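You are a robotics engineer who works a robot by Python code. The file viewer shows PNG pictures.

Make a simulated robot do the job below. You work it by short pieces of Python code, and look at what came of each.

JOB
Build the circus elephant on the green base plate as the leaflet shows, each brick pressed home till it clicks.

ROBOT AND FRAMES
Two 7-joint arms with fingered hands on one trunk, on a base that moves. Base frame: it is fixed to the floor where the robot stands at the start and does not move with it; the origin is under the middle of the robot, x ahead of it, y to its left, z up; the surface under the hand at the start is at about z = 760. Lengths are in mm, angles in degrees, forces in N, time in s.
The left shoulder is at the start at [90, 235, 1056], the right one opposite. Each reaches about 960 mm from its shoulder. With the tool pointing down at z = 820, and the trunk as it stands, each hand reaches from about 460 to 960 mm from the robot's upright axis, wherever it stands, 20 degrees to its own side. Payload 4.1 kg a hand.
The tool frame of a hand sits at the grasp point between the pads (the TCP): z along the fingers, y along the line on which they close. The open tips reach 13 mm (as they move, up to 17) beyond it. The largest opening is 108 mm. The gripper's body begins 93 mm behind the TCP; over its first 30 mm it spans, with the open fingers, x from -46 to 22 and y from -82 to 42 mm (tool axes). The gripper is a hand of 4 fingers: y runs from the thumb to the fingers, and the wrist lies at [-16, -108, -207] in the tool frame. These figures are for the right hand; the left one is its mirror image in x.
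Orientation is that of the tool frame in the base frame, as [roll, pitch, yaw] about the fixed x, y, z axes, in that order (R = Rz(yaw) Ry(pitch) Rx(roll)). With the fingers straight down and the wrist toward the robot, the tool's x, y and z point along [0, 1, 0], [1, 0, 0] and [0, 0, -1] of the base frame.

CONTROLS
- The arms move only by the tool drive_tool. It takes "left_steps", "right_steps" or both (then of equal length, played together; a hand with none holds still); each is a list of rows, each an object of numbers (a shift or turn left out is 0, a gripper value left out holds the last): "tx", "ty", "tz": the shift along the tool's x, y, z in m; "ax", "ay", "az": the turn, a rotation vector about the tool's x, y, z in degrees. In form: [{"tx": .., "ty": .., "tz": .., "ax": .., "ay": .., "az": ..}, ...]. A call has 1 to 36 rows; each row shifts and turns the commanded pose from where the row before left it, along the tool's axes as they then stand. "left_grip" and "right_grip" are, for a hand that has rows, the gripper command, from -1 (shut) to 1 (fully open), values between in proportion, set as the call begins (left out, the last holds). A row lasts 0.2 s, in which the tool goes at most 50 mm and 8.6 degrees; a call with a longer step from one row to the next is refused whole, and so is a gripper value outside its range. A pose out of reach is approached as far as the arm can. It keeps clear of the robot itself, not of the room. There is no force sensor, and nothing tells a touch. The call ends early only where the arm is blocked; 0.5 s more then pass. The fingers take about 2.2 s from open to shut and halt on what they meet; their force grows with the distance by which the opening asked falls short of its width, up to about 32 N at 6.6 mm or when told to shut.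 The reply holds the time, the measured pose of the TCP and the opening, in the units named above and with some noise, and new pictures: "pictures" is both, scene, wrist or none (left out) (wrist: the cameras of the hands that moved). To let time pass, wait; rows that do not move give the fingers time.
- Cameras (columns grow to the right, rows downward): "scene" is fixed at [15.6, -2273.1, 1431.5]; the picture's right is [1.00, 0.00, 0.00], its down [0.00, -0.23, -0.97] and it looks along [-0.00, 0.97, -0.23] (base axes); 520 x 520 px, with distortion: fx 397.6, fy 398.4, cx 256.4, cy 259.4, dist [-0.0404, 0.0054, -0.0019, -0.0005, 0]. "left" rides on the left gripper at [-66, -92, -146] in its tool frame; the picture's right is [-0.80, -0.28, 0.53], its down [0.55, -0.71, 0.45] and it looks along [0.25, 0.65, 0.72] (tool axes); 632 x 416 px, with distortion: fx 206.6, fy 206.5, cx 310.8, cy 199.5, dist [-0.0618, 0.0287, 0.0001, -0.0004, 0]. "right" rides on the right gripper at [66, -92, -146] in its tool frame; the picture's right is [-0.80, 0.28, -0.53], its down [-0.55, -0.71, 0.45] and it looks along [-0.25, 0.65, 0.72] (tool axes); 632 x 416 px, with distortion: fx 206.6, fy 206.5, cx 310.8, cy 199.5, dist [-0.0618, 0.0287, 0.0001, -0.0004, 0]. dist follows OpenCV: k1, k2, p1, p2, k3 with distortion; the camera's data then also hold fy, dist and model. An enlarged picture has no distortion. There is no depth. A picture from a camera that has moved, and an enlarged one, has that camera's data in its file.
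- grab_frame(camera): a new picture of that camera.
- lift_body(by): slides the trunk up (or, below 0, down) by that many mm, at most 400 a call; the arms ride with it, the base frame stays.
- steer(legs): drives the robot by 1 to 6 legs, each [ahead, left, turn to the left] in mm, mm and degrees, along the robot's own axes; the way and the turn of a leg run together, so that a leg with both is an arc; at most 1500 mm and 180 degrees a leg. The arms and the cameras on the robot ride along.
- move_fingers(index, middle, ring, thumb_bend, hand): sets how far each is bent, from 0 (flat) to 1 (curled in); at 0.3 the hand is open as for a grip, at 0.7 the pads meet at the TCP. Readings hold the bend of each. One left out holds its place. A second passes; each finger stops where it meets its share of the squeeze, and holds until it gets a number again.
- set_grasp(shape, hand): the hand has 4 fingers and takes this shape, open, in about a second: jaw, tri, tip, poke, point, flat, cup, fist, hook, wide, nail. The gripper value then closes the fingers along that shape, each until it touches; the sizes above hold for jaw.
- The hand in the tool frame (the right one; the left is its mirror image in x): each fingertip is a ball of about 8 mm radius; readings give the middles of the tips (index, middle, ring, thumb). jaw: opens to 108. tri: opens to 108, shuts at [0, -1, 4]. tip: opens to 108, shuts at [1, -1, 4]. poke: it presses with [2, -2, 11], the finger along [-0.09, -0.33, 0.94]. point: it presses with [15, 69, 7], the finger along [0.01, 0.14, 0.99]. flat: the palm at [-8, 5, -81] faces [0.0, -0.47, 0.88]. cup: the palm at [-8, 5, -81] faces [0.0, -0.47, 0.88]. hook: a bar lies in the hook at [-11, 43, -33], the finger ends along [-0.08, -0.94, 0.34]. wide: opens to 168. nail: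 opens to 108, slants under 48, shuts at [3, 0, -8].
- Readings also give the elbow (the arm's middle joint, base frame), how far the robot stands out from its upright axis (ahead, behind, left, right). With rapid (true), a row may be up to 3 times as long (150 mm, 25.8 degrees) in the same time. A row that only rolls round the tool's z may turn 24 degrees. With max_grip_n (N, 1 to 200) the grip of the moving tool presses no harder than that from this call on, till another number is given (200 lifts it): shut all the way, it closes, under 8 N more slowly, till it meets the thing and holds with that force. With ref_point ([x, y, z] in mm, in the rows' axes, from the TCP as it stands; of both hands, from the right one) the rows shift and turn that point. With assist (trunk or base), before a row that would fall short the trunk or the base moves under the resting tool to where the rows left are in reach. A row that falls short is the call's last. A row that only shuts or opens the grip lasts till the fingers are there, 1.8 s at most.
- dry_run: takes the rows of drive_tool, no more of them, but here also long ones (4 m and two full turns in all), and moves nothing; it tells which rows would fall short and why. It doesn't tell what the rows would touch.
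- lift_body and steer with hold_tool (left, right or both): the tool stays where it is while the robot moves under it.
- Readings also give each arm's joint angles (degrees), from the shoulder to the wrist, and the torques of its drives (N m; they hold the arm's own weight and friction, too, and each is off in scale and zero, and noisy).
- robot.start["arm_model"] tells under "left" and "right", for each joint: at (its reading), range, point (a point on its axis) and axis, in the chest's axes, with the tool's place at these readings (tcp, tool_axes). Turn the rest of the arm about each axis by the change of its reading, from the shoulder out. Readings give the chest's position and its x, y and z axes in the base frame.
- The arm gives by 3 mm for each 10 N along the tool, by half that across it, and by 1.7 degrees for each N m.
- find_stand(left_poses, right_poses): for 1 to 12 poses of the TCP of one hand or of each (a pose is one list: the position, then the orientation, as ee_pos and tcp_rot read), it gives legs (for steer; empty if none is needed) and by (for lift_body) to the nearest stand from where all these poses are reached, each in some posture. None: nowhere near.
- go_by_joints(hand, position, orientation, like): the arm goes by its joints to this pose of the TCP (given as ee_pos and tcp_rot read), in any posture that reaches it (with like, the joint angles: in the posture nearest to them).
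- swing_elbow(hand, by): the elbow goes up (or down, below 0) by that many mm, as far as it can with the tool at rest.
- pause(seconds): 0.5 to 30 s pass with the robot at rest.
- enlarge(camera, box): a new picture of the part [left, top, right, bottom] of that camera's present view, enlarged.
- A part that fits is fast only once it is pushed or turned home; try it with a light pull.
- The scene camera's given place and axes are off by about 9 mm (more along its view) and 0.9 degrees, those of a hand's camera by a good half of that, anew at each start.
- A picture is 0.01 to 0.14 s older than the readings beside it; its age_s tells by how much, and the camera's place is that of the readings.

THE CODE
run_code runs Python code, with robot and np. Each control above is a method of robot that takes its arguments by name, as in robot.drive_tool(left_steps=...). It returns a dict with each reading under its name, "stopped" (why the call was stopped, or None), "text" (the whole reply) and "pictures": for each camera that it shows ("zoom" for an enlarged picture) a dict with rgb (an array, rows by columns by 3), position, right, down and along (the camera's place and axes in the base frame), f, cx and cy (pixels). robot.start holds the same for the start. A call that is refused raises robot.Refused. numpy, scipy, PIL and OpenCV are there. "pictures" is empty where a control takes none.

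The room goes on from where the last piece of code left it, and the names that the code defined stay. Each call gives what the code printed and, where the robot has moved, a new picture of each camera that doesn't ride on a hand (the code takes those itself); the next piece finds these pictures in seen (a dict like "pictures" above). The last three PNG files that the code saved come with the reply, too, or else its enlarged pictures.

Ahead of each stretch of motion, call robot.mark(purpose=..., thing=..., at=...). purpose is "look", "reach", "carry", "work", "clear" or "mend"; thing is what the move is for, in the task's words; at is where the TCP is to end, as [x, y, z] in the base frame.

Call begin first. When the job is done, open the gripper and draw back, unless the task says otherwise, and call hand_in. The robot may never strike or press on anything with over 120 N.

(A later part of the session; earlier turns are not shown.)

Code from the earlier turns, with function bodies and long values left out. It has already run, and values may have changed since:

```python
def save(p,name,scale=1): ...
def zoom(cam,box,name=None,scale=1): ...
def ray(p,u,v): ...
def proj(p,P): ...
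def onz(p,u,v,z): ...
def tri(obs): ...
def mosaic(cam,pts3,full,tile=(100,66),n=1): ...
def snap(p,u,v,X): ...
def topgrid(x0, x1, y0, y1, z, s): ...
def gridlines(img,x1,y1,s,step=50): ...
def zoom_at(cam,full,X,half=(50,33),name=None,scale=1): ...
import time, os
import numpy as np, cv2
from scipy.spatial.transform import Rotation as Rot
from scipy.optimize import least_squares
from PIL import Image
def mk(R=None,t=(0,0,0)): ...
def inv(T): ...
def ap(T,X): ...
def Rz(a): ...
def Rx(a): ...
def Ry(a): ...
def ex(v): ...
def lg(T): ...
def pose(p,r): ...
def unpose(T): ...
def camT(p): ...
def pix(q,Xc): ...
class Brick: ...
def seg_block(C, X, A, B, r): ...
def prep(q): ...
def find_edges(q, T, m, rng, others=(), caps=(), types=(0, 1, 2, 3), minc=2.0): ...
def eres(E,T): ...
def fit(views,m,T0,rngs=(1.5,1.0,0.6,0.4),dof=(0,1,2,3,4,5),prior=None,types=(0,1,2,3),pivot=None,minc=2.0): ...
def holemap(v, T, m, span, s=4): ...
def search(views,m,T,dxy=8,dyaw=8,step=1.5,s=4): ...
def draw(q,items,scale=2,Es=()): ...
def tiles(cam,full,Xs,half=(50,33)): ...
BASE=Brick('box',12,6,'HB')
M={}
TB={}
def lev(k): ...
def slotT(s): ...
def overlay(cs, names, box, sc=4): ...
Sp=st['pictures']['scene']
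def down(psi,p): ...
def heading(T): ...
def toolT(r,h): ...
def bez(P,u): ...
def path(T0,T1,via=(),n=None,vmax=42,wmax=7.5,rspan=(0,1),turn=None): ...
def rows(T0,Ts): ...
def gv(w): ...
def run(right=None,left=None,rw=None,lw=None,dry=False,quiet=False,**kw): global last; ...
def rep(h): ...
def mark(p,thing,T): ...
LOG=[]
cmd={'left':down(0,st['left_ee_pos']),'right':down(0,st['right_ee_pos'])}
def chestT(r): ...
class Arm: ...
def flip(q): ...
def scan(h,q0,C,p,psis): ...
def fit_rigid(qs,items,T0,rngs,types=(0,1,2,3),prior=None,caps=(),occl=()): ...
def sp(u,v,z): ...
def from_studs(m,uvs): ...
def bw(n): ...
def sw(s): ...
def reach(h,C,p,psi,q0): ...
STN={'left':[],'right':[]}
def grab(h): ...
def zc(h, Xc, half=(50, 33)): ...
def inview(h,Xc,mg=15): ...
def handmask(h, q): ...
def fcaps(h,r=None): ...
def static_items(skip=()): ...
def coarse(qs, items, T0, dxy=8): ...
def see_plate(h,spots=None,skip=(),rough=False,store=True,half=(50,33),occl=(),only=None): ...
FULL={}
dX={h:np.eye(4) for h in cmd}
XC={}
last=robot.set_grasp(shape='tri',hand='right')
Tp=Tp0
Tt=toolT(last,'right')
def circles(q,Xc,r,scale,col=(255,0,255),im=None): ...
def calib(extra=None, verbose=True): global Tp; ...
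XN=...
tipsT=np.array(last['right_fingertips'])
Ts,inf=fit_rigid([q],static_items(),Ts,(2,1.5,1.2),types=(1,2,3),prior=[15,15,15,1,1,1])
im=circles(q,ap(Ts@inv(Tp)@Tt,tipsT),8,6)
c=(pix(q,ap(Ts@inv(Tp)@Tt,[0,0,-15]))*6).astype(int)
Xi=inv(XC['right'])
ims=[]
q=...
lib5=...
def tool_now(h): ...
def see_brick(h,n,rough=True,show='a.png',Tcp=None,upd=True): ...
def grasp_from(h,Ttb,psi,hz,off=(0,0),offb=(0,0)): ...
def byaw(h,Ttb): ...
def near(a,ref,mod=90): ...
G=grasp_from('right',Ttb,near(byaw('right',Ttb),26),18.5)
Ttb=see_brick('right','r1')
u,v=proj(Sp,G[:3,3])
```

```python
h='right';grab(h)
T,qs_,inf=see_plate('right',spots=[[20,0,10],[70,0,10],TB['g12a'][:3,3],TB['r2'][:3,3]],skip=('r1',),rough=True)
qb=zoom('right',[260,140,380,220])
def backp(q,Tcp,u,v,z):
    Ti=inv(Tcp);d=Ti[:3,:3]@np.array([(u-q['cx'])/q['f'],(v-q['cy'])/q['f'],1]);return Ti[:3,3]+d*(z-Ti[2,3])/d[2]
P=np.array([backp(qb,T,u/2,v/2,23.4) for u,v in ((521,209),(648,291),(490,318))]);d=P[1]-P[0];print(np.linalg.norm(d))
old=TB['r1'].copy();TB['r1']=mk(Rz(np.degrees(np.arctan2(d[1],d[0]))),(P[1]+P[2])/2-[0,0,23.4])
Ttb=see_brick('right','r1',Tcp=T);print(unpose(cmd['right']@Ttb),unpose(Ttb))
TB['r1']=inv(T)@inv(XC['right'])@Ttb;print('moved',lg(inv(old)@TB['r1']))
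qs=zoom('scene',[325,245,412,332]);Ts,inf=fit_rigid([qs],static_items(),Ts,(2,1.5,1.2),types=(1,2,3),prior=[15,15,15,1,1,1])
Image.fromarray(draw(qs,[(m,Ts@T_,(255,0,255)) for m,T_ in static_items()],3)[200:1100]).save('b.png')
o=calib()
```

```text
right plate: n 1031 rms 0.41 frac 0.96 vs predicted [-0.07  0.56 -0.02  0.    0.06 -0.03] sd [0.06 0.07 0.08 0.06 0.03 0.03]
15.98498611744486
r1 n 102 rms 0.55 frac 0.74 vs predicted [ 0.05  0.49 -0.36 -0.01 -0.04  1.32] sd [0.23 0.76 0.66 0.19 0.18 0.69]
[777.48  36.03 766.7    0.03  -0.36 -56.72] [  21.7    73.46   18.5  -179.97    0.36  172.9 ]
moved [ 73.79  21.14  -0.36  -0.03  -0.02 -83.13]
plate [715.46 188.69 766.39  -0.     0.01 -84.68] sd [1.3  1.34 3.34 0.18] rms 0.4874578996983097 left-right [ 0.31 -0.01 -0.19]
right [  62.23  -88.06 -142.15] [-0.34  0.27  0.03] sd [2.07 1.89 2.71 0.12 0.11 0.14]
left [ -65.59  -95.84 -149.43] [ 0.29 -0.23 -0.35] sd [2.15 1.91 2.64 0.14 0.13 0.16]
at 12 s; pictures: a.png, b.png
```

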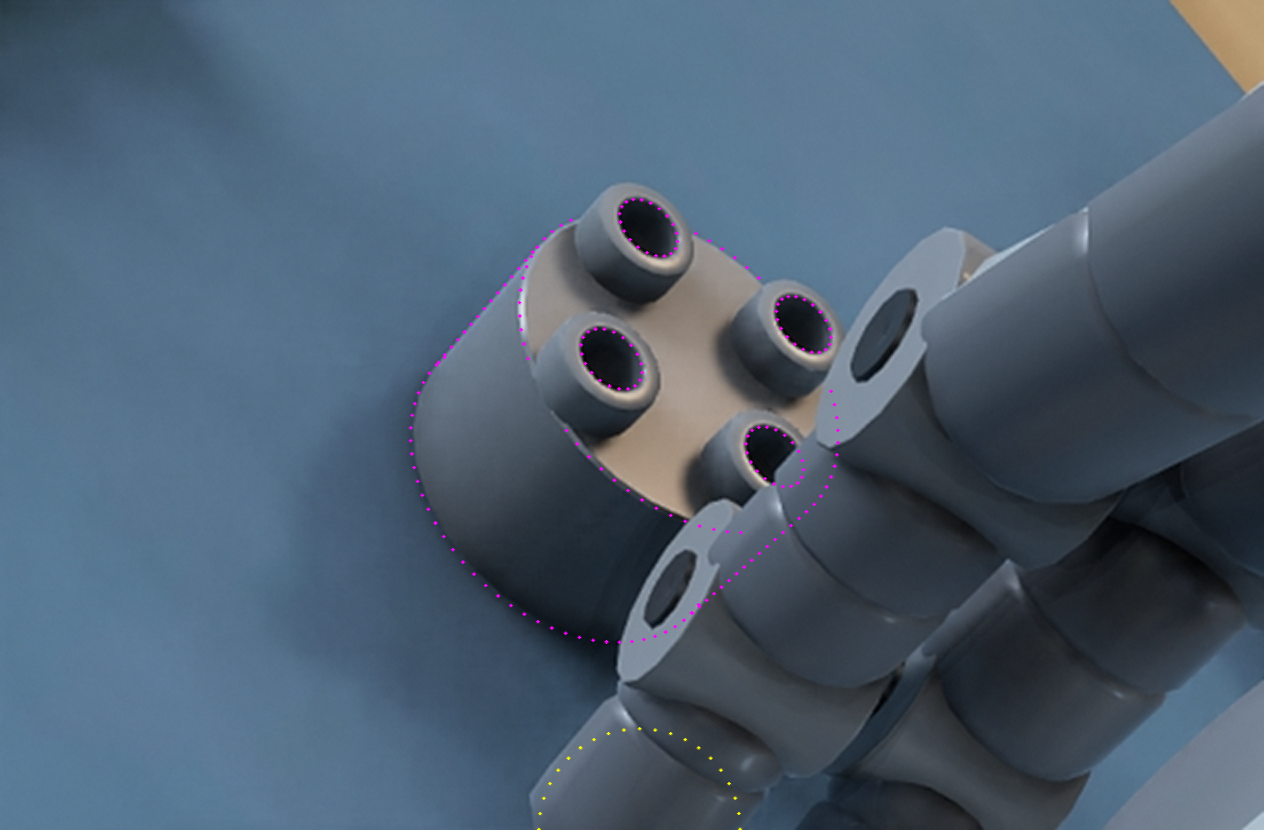

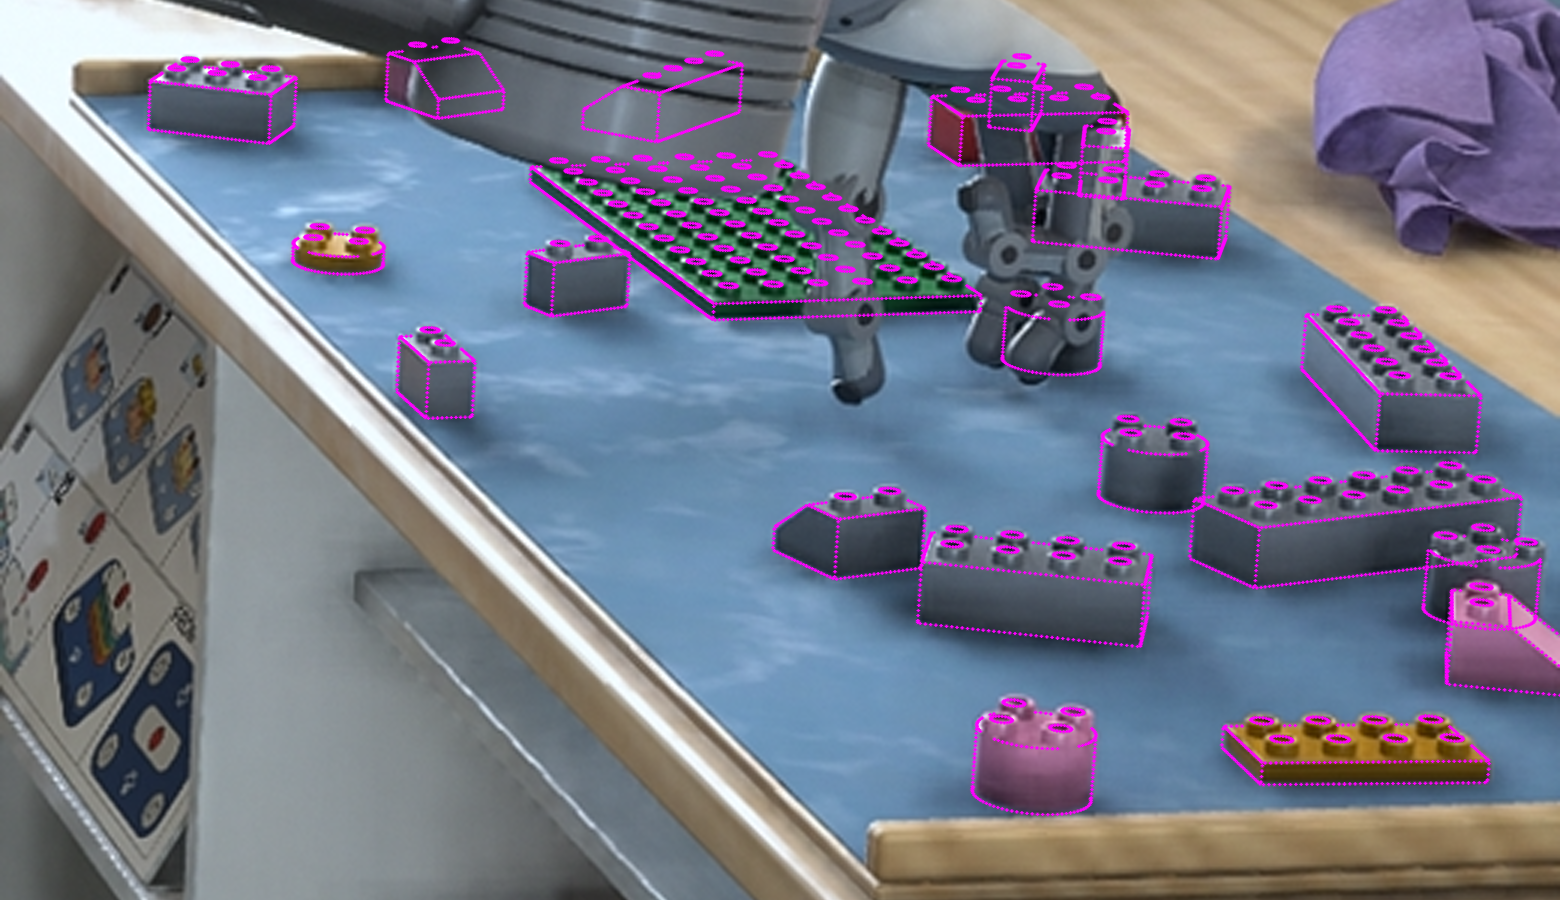

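```python
G=grasp_from('right',Ttb,near(byaw('right',Ttb),26),18.5);Hv=mk(t=[0,0,24])@G
mark('mend','grey round brick (leg)',G)
p0=cmd['right'][:3,3]
run(path(cmd['right'],Hv,[p0+[0,0,45],p0+[0,0,45],Hv[:3,3]+[0,0,20]],n=8))
Ttb=see_brick('right','r1');print('brick in tool',unpose(Ttb))
```

```text
t=13.7 right at [778.8  36.1 809.4] psi 33.2 off(base) [1.32 0.07 0.2 ] rot(tool) [ 0.   -0.1   0.08] w 51.6
r1 n 131 rms 0.58 frac 0.78 vs predicted [ 0.51  1.12 -0.12  0.01  0.    0.12] sd [0.18 0.3  0.55 0.19 0.18 0.47]
brick in tool [   0.36   -0.02   43.57 -179.99   -0.04 -179.9 ]
at 14 s; pictures: scene, a.png
```

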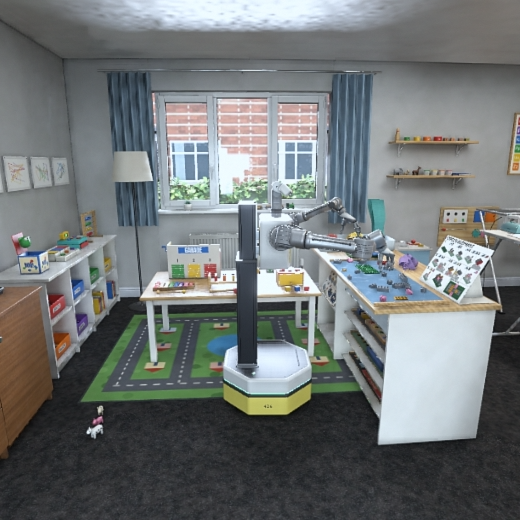

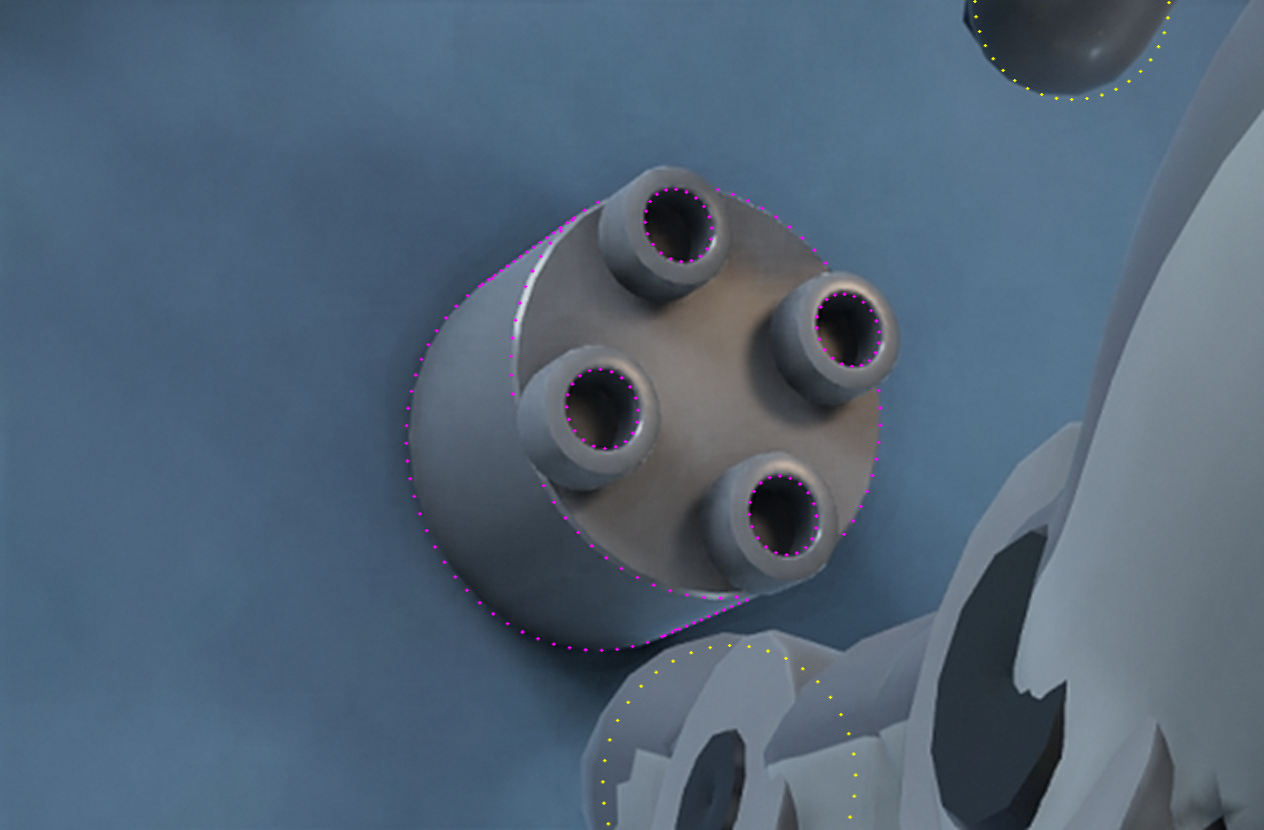

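```python
G=grasp_from('right',Ttb,near(byaw('right',Ttb),26),19.0,off=(0.5,0))
mark('reach','grey round brick (leg)',G)
run(path(cmd['right'],G,n=4))
Ttb=see_brick('right','r1');print('brick in tool',unpose(Ttb))
if np.hypot(*Ttb[:2,3])<2.5 and abs(Ttb[2,3]-18.5)<2:
    run([cmd['right']],rw=0);print(last['right_fingertips'],last['right_bend'])
    Ttb=see_brick('right','r1',show='b.png');print('brick in tool',unpose(Ttb))
    u,v=proj(Sp,G[:3,3]);zoom('scene',[u-45,v-55,u+41,v+31],'c.png',2)
```

```text
t=14.8 right at [776.1  36.8 784.6] psi 33.2 off(base) [-0.89  0.06 -0.02] rot(tool) [-0.1  -0.1  -0.02] w 51.6
r1 n 134 rms 0.52 frac 0.80 vs predicted [-0.04  0.5  -0.04  0.01  0.    0.08] sd [0.16 0.24 0.39 0.18 0.17 0.45]
brick in tool [  -1.33    0.8    18.36  179.92    0.01 -179.87]
t=16.5 right at [776.4  38.3 785.2] psi 33.2 off(base) [-0.59  1.56  0.58] rot(tool) [-0.1  -0.1  -0.02] w 12.7
[[10.9, 12.4, 5.9], [-8.9, 16.6, 5.3], [-27.0, -8.3, -60.2], [-0.9, -22.8, 4.3]] [0.66, 0.63, 0.95, 0.64]
r1 n 57 rms 0.59 frac 0.71 vs predicted [ 0.04 -1.46 -0.28  0.   -0.03  4.54] sd [0.31 0.4  0.67 0.19 0.18 0.56]
brick in tool [ -1.81  -1.56  19.57 179.87   0.02 175.7 ]
at 17 s; pictures: scene, a.png, b.png, c.png
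```

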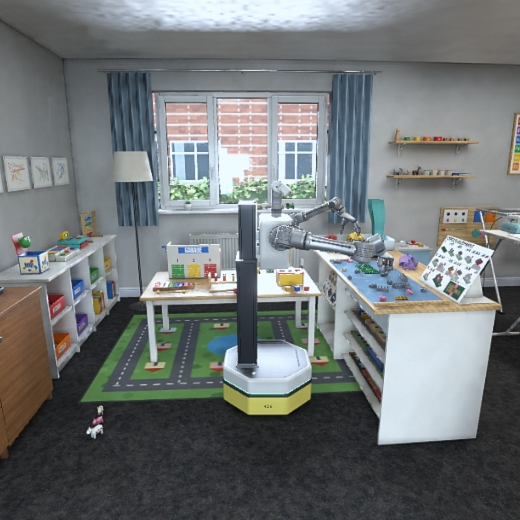

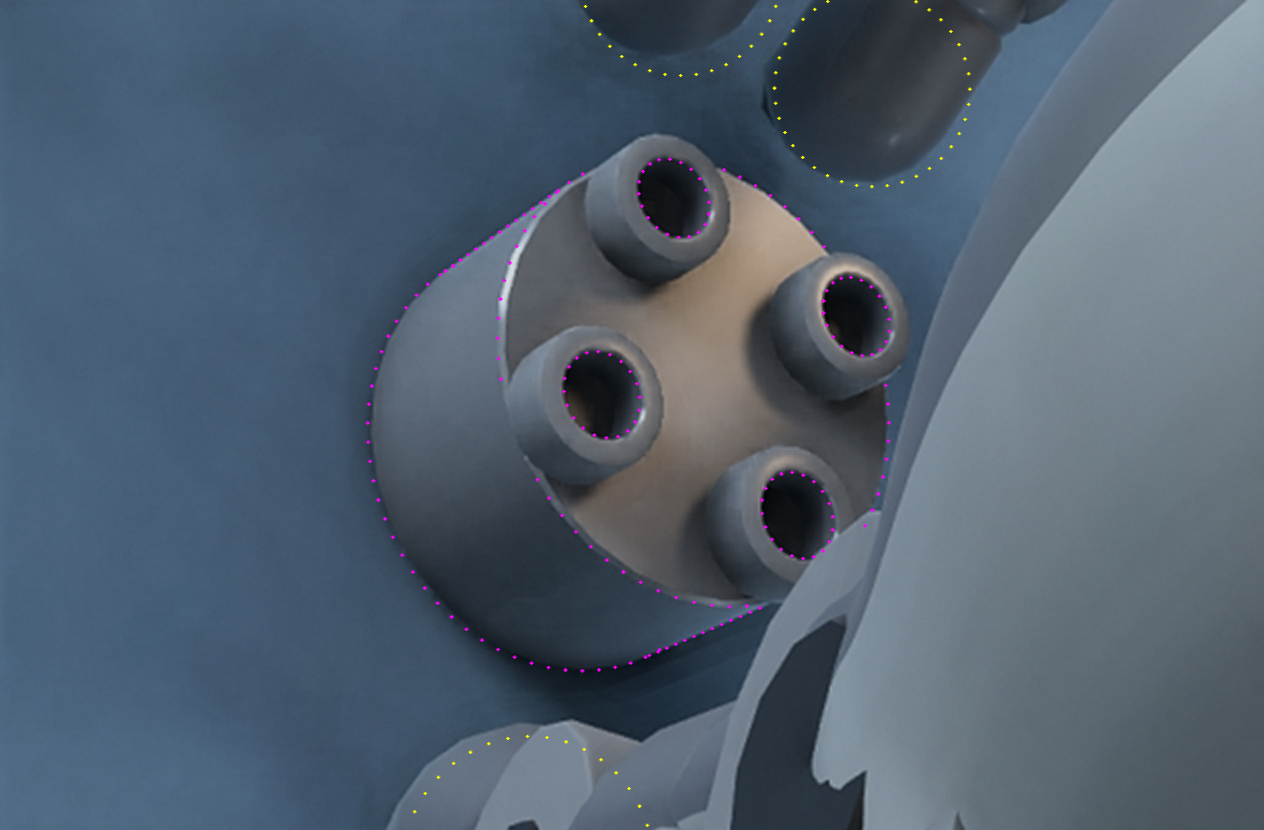

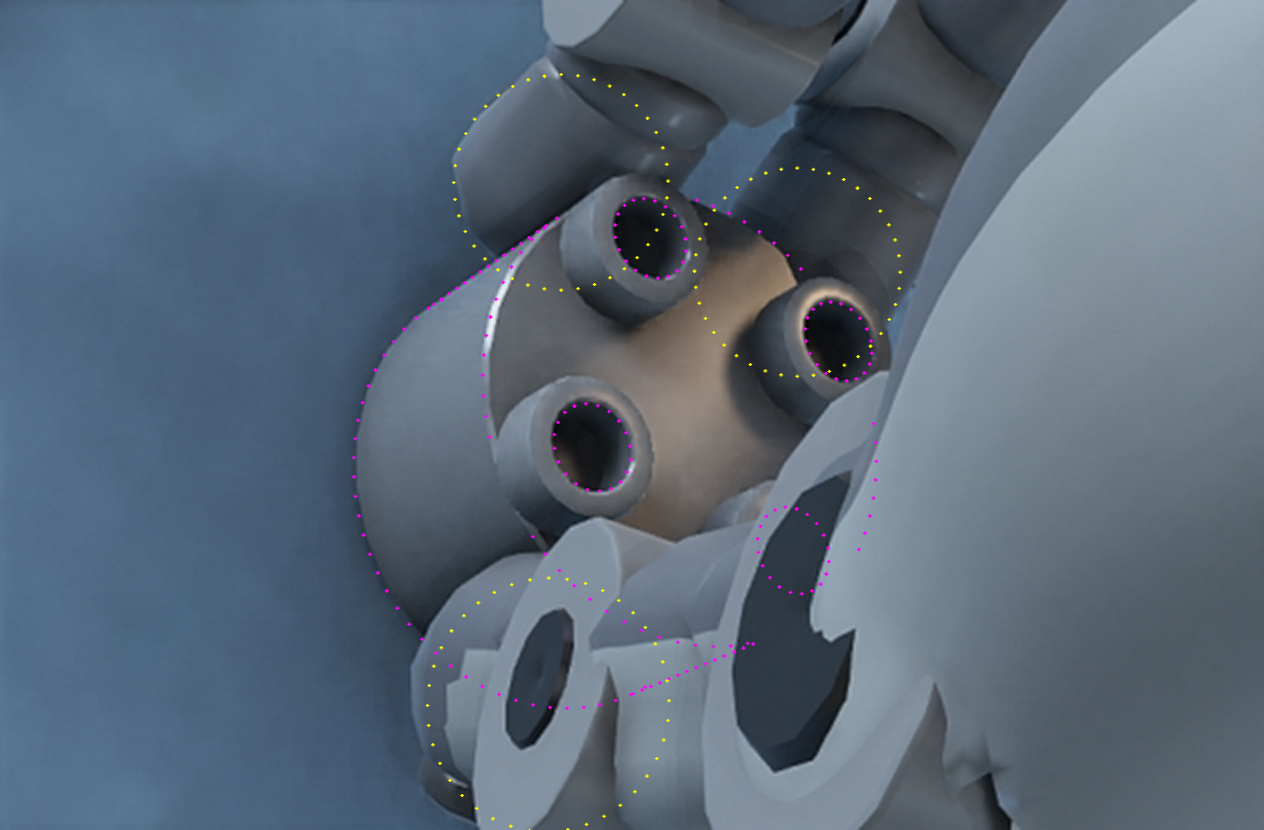

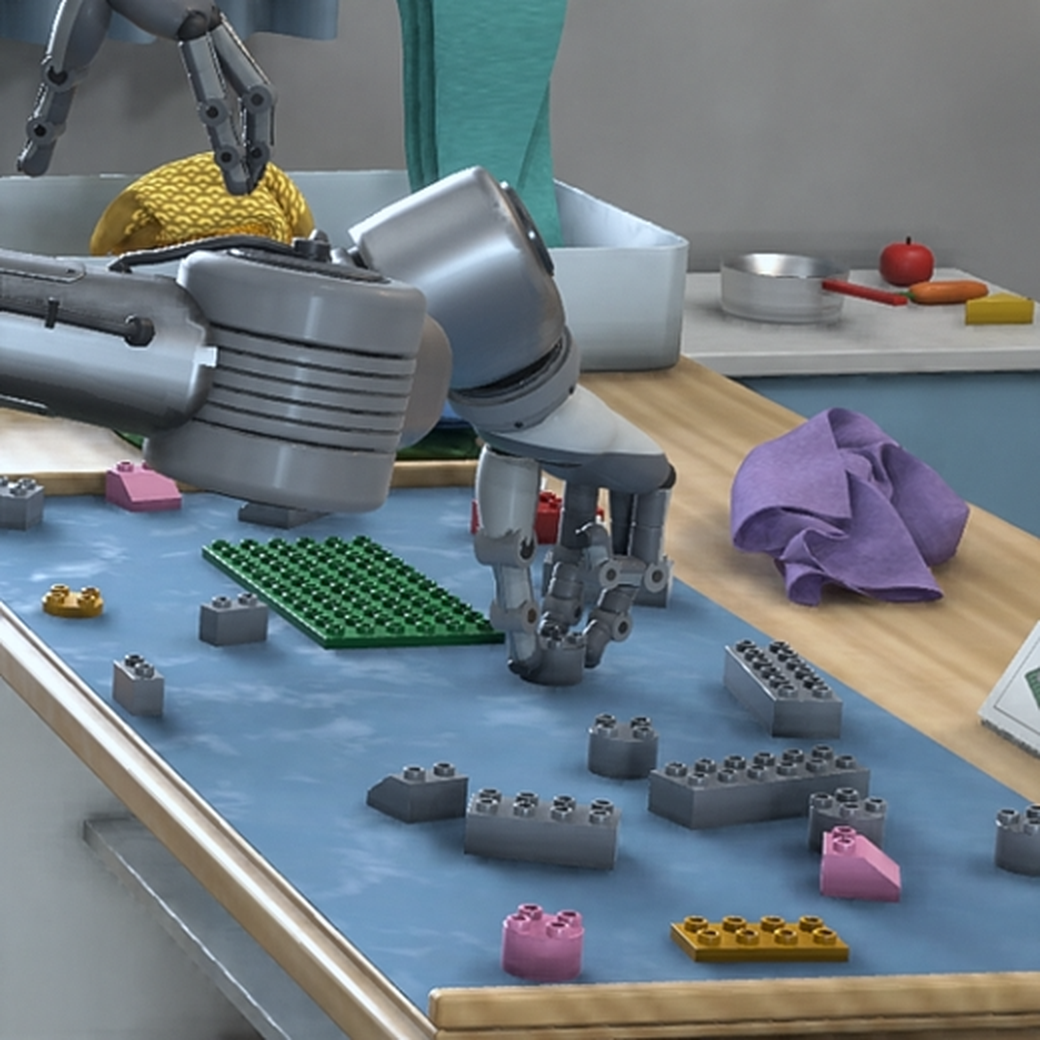

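```python
lib6=r'''
OTHER={'right':'left','left':'right'}
def see_rel(h,n,slot,G,show=True,use_other=True,rough=False,prior=(2,2,2,3,3,5),Tslot=None,store=False,Tpb0=None):
    """held brick n (last pose in tool: G) against the plate. Returns brick in plate, brick in tool"""
    m=M[n];S=slotT(slot) if Tslot is None else Tslot;c=S[:3,3]
    grab(h);Tc0=inv(tool_now(h)@XC[h])@Tp;Tcb0=inv(XC[h])@G
    items=[(BASE,np.eye(4))]+[(M[k],TB[k]) for k in PLACED if k!=n]
    qs=[handmask(h,zc(h,ap(Tc0,s),(75,49))) for s in ([-65,0,10],[0,0,10],[65,0,10],[c[0],-35,10],[c[0],35,10]) if inview(h,ap(Tc0,s),-20)]
    caps=fcaps(h)
    if rough: Tc0=coarse(qs,items,Tc0,6)
    Tc,inf=fit_rigid(qs,items,Tc0,(2.0,1.2,.7,.4),types=(0,),prior=[4,4,4,.4,.4,1],caps=caps,occl=[(m,Tcb0)])
    d0=lg(inv(Tc0)@Tc)
    if store: STN[h].append(dict(Tt=toolT(last,h),Tc=camT(FULL[h]),Tcp=Tc,cov=inf['cov'],base=1,t=last['t'],cmd=cmd[h].copy()))
    T0=inv(Tc)@Tcb0 if Tpb0 is None else Tpb0
    spots=[[0,0,m.h*.6]] if m.nx<=2 else [[-m.a*.5,0,m.h*.6],[m.a*.5,0,m.h*.6]]
    oth=[(mm,Tc@T_) for mm,T_ in items[1:]]
    vs=[dict(q=handmask(h,zc(h,ap(Tc@T0,s))),Tc=Tc,caps=caps,others=oth) for s in spots]
    T1=search(vs,m,T0,3,6)[0] if rough else T0
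    Ta,ia=fit(vs,m,T1,(1.5,1,.6,.4),prior=prior);T,ib=Ta,ia;msg=''
    o=OTHER[h];v2=[]
    if use_other:
        grab(o);To0=inv(tool_now(o)@XC[o])@Tp
        if inview(o,ap(To0@Ta,[0,0,10])):
            qo=[handmask(o,zc(o,ap(To0,s))) for s in ([-50,0,10],[50,0,10]) if inview(o,ap(To0,s),-20)]
            cp=lambda To:[(ap(To@inv(Tc),A),ap(To@inv(Tc),B),r) for A,B,r in caps]
            To,io=fit_rigid(qo,items,To0,(2.5,1.5,1,.6),types=(0,),prior=[4,4,4,.3,.3,1],caps=cp(To0),occl=[(m,To0@Ta)])
            v2=[dict(q=handmask(o,zc(o,ap(To@Ta,[0,0,m.h*.6]))),Tc=To,caps=cp(To),others=[(mm,To@T_) for mm,T_ in items[1:]])]
            Tb,_=fit(vs+v2,m,Ta,(1.2,.8),prior=prior);T,ib=fit(vs+v2,m,Tb,(.6,.4),prior=prior)
            msg=' | other: plate n %d frac %.2f'%(io['n'],io['frac'])
    e=unpose(mk(t=-c)@T@mk(S[:3,:3].T));ea=unpose(mk(t=-c)@Ta@mk(S[:3,:3].T))
    Gn=XC[h]@Tc@T
    print('plate n %d frac %.2f'%(inf['n'],inf['frac']),'shift',d0,msg)
    print(' own view: err',ea,'n',ia['n'],'frac %.2f'%ia['frac'],'sd',ia['sd'])
    if v2: print(' both    : err',e,'n',ib['n'],'frac %.2f'%ib['frac'],'sd',ib['sd'])
    print(' slip in hand',lg(inv(G)@Gn))
    if show:
        ims=[]
        for v in vs+v2:
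            im=draw(v['q'],[(m,v['Tc']@T,(255,0,255))],1.5)
            Sg=mk(t=[0,0,0])@S;pts=m.pts[m.typ==2]
            for u,w in pix(v['q'],ap(v['Tc']@Sg,pts)): cv2.circle(im,(int((u+.5)*1.5),int((w+.5)*1.5)),1,(255,255,0),-1)
            ims.append(im)
        if len(ims)==3: ims.append(np.zeros_like(ims[0]))
        Image.fromarray(np.hstack(ims) if len(ims)<3 else np.vstack([np.hstack(ims[:2]),np.hstack(ims[2:])])).save('a.png' if show is True else show)
    REL.update(T=T,G=Gn,Tc=Tc,vs=vs,v2=v2,Ta=Ta,e=e,S=S)
    return T,Gn
def aim(h,dz,S=None):
    """command that brings the held brick dz above its slot, from the last see_rel"""
    S=REL['S'] if S is None else S;G=REL['G'];return cmd[h]@G@inv(REL['T'])@mk(t=[0,0,dz])@S@inv(G)
def slot_near(slot,n,G,psi):
    """the slot's pose, turned by the brick's symmetry so that the hand's heading is nearest psi"""
    m=M[n];sym=[0] if m.kind=='slope' else ([0,90,180,270] if m.nx==m.ny else [0,180])
    c=[slotT(slot)@mk(Rz(a)) for a in sym];return min(c,key=lambda S:abs((heading(Tp@S@inv(G))-psi+180)%360-180))
'''
open('see3.py','w').write(lib6);exec(lib6);PLACED=[];REL={}
Gh=Ttb;S=slot_near('legA','r1',Gh,5)
Hv=Tp@mk(t=[0,0,14])@S@inv(Gh);print(unpose(Hv),heading(Hv))
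p0=cmd['right'][:3,3];P=path(cmd['right'],Hv,[p0+[0,0,70],Hv[:3,3]+[0,0,50]],vmax=35);print(len(P),run(P,dry=True))
mark('carry','grey round brick (leg)',Hv)
run(P);print(last['right_fingertips'])
T,Gh=see_rel('right','r1','legA',Gh,Tslot=S,rough=True,store=True)
```

```text
[726.96 255.72 805.77 179.88  -0.04  91.02] 1.0192637811003353
10 every row is in reach
right fingertips at the last pose, as now bent (base frame): [[738.0, 267.0, 801.0], [743.0, 246.0, 801.0], [719.0, 228.0, 866.0], [704.0, 254.0, 802.0]]
t=19.0 right at [725.9 256.2 807.2] psi 1.1 off(base) [-1.06  0.48  1.43] rot(tool) [ 0.22 -0.14 -0.08] w 0.0
[[11.1, 8.0, 5.3], [-11.2, -10.2, -4.0], [-26.3, -5.5, -69.6], [3.3, 3.8, 0.3]]
plate n 1895 frac 1.00 shift [-0.67 -0.41  1.41 -0.1  -0.03 -0.06]  | other: plate n 977 frac 0.81
 own view: err [ 1.25 -2.51 14.02  0.23 -0.27 -5.88] n 8 frac 0.22 sd [0.86 0.92 1.66 1.87 2.27 5.  ]
 both    : err [ 1.69 -2.58 14.14 -0.92 -3.12 -5.86] n 25 frac 0.28 sd [0.57 0.65 1.2  1.44 1.25 5.  ]
 slip in hand [ 1.39 -0.91  0.14 -1.03 -3.03 -6.  ]
at 23 s; pictures: scene, a.png
```

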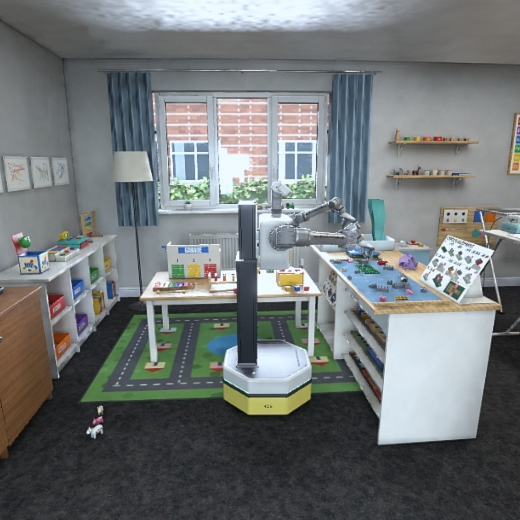

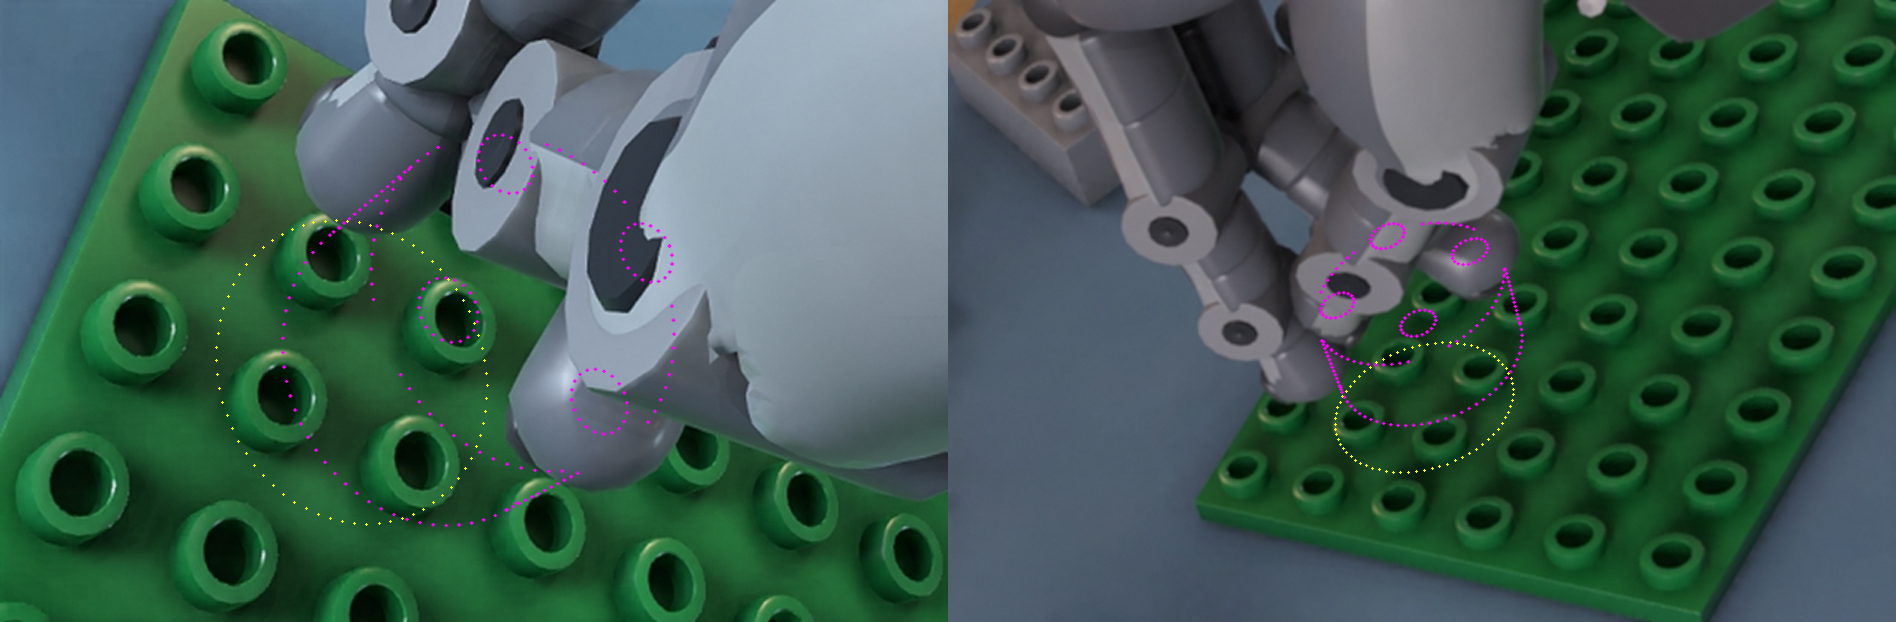

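```python
print(last['text'])
save(grab('right'),'a.png',2);save(grab('left'),'b.png',2);zoom('scene',[325,240,425,340],'c.png',2);
```

```text
t: 19.0
left_ee_pos: [659.0, 480.2, 950.3]
left_tcp_rot: [179.9, -0.2, 65.3]
left_width: 107.5
left_shape: jaw
left_bend: [0.3, 0.3, 0.3, 0.3]
left_fingertips: [[-9.1, 60.8, 3.6], [10.3, 62.4, 4.0], [28.0, 62.3, -0.7], [7.4, -61.1, 1.8]]
left_joint angles: [26.4, 80.5, -1.2, 108.3, 88.6, -77.6, 3.6]
left_joint torques: [14.93, 14.42, 8.18, -1.48, -0.74, 0.95, 0.18]
left_elbow: [252.3, 610.2, 1011.1]
right_ee_pos: [725.9, 256.2, 807.2]
right_tcp_rot: [-179.9, 0.1, 91.1]
right_width: 0.0
right_shape: tri
right_bend: [0.66, 0.76, 1.0, 0.73]
right_fingertips: [[11.1, 8.0, 5.3], [-11.2, -10.2, -4.0], [-26.3, -5.5, -69.6], [3.3, 3.8, 0.3]]
right_joint angles: [89.3, -2.5, -79.3, 67.3, 48.6, -81.9, 90.6]
right_joint torques: [27.3, 6.64, 10.46, 2.36, -1.83, -0.01, 0.1]
right_elbow: [509.5, -80.1, 1019.0]
right joints allow a turn about the tool's z of: [30.0, -100.0]
trunk travel left (down, up): [-550.0, 390.0]
robot x, y, heading: [71.4, -2.8, -0.0]
stands out: [702.0, 289.0, 674.0, 328.0]
chest position: [74.2, -7.4, 1044.0]
chest axes: [[1.0, 0.0, -0.0035], [0.0, 1.0, 0.0074], [0.0035, -0.0074, 1.0]]
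at 27 s; pictures: a.png, b.png, c.png
```

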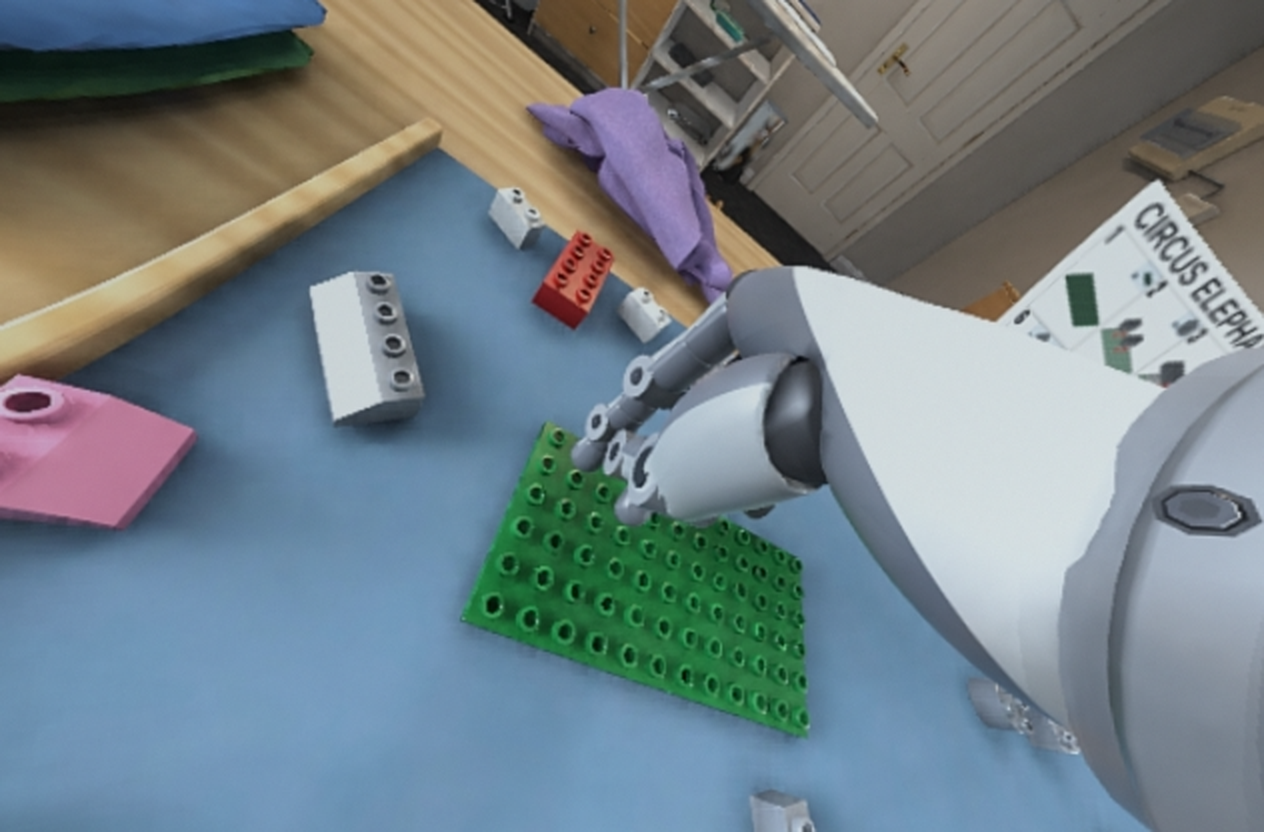

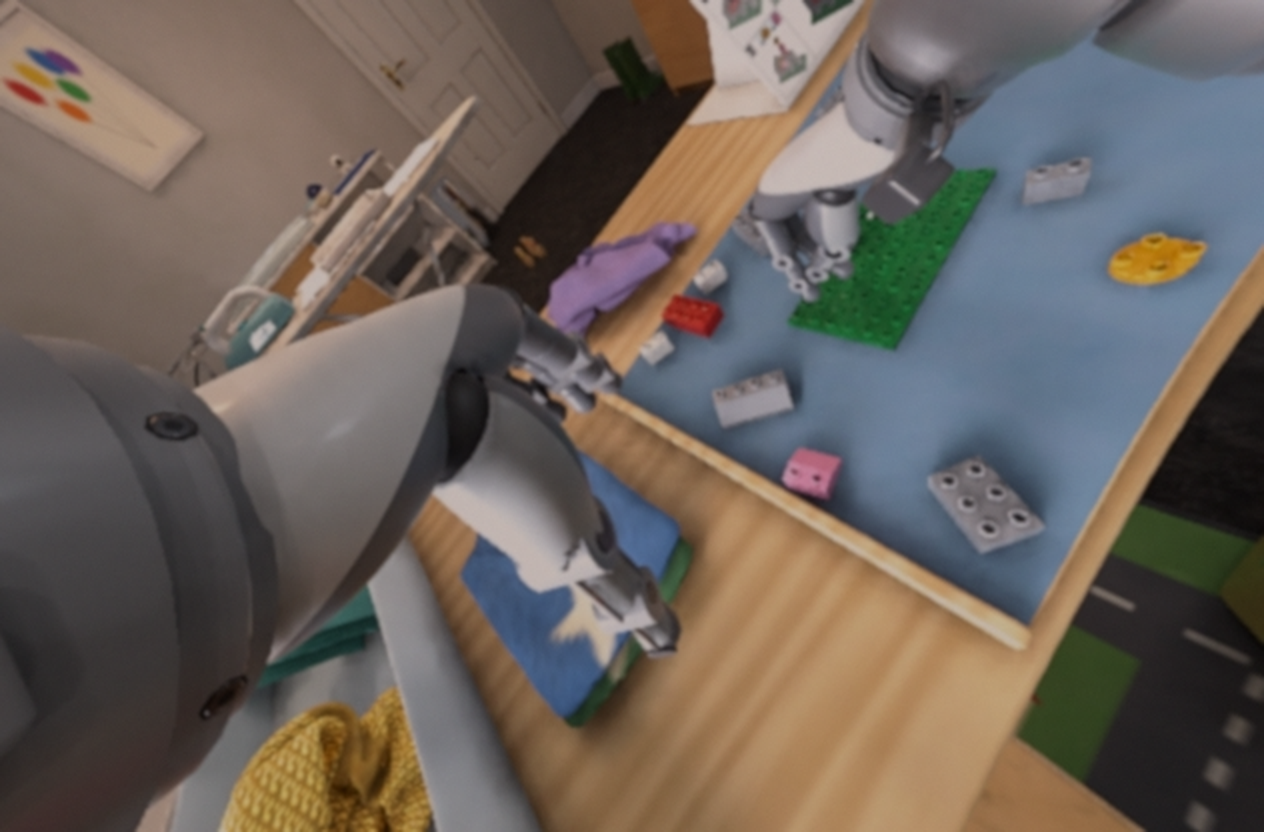

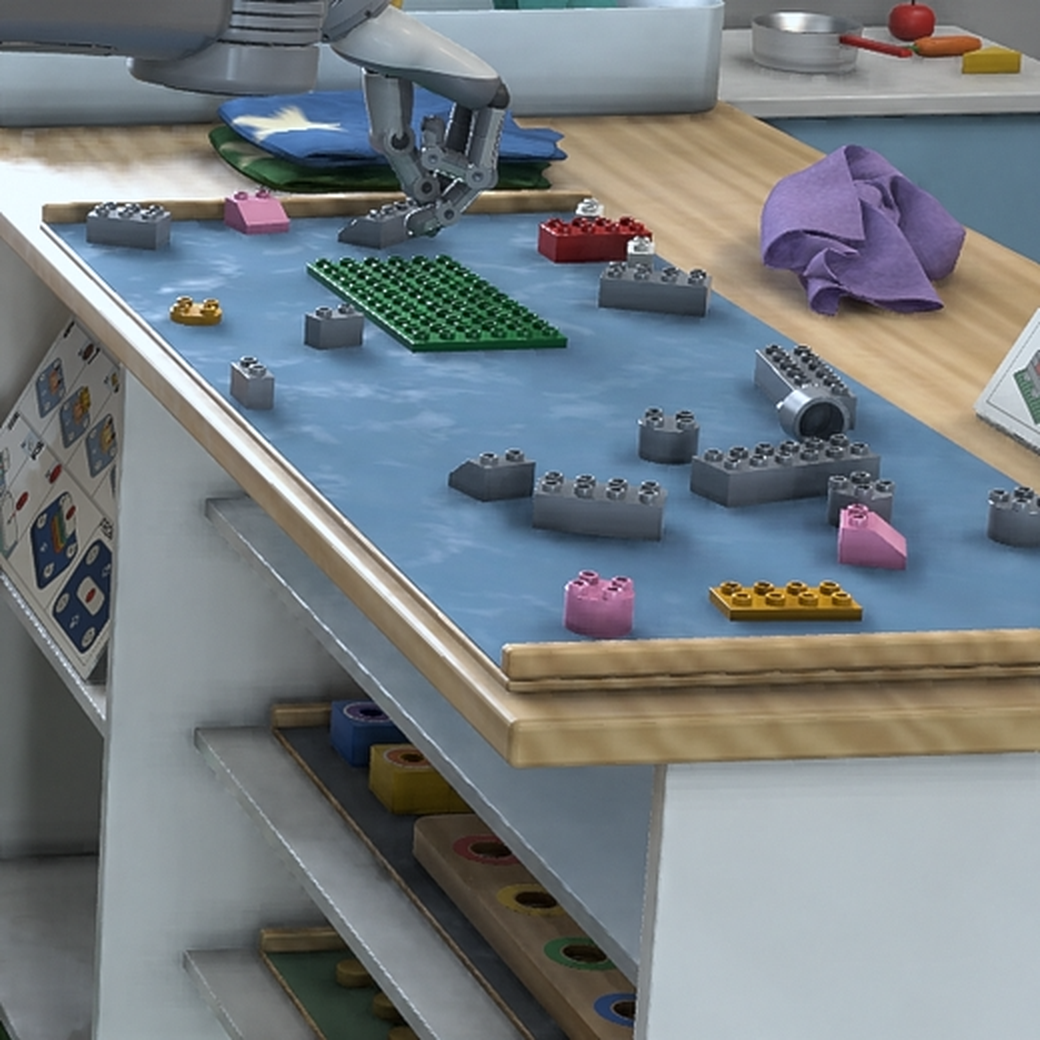

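```python
ims=[]
for k in range(2):
    q=zoom('scene',[360,240,446,326]);ims.append(cv2.resize(q['rgb'][180:340,180:400],None,fx=4,fy=4,interpolation=cv2.INTER_CUBIC));time.sleep(1.5)
Image.fromarray(np.hstack(ims)).save('a.png')
grab('right');zoom('right',[460,320,560,386],'b.png',2);
zoom('scene',[340,215,426,301],'c.png',2);
```

```text
at 33 s; pictures: a.png, b.png, c.png
```

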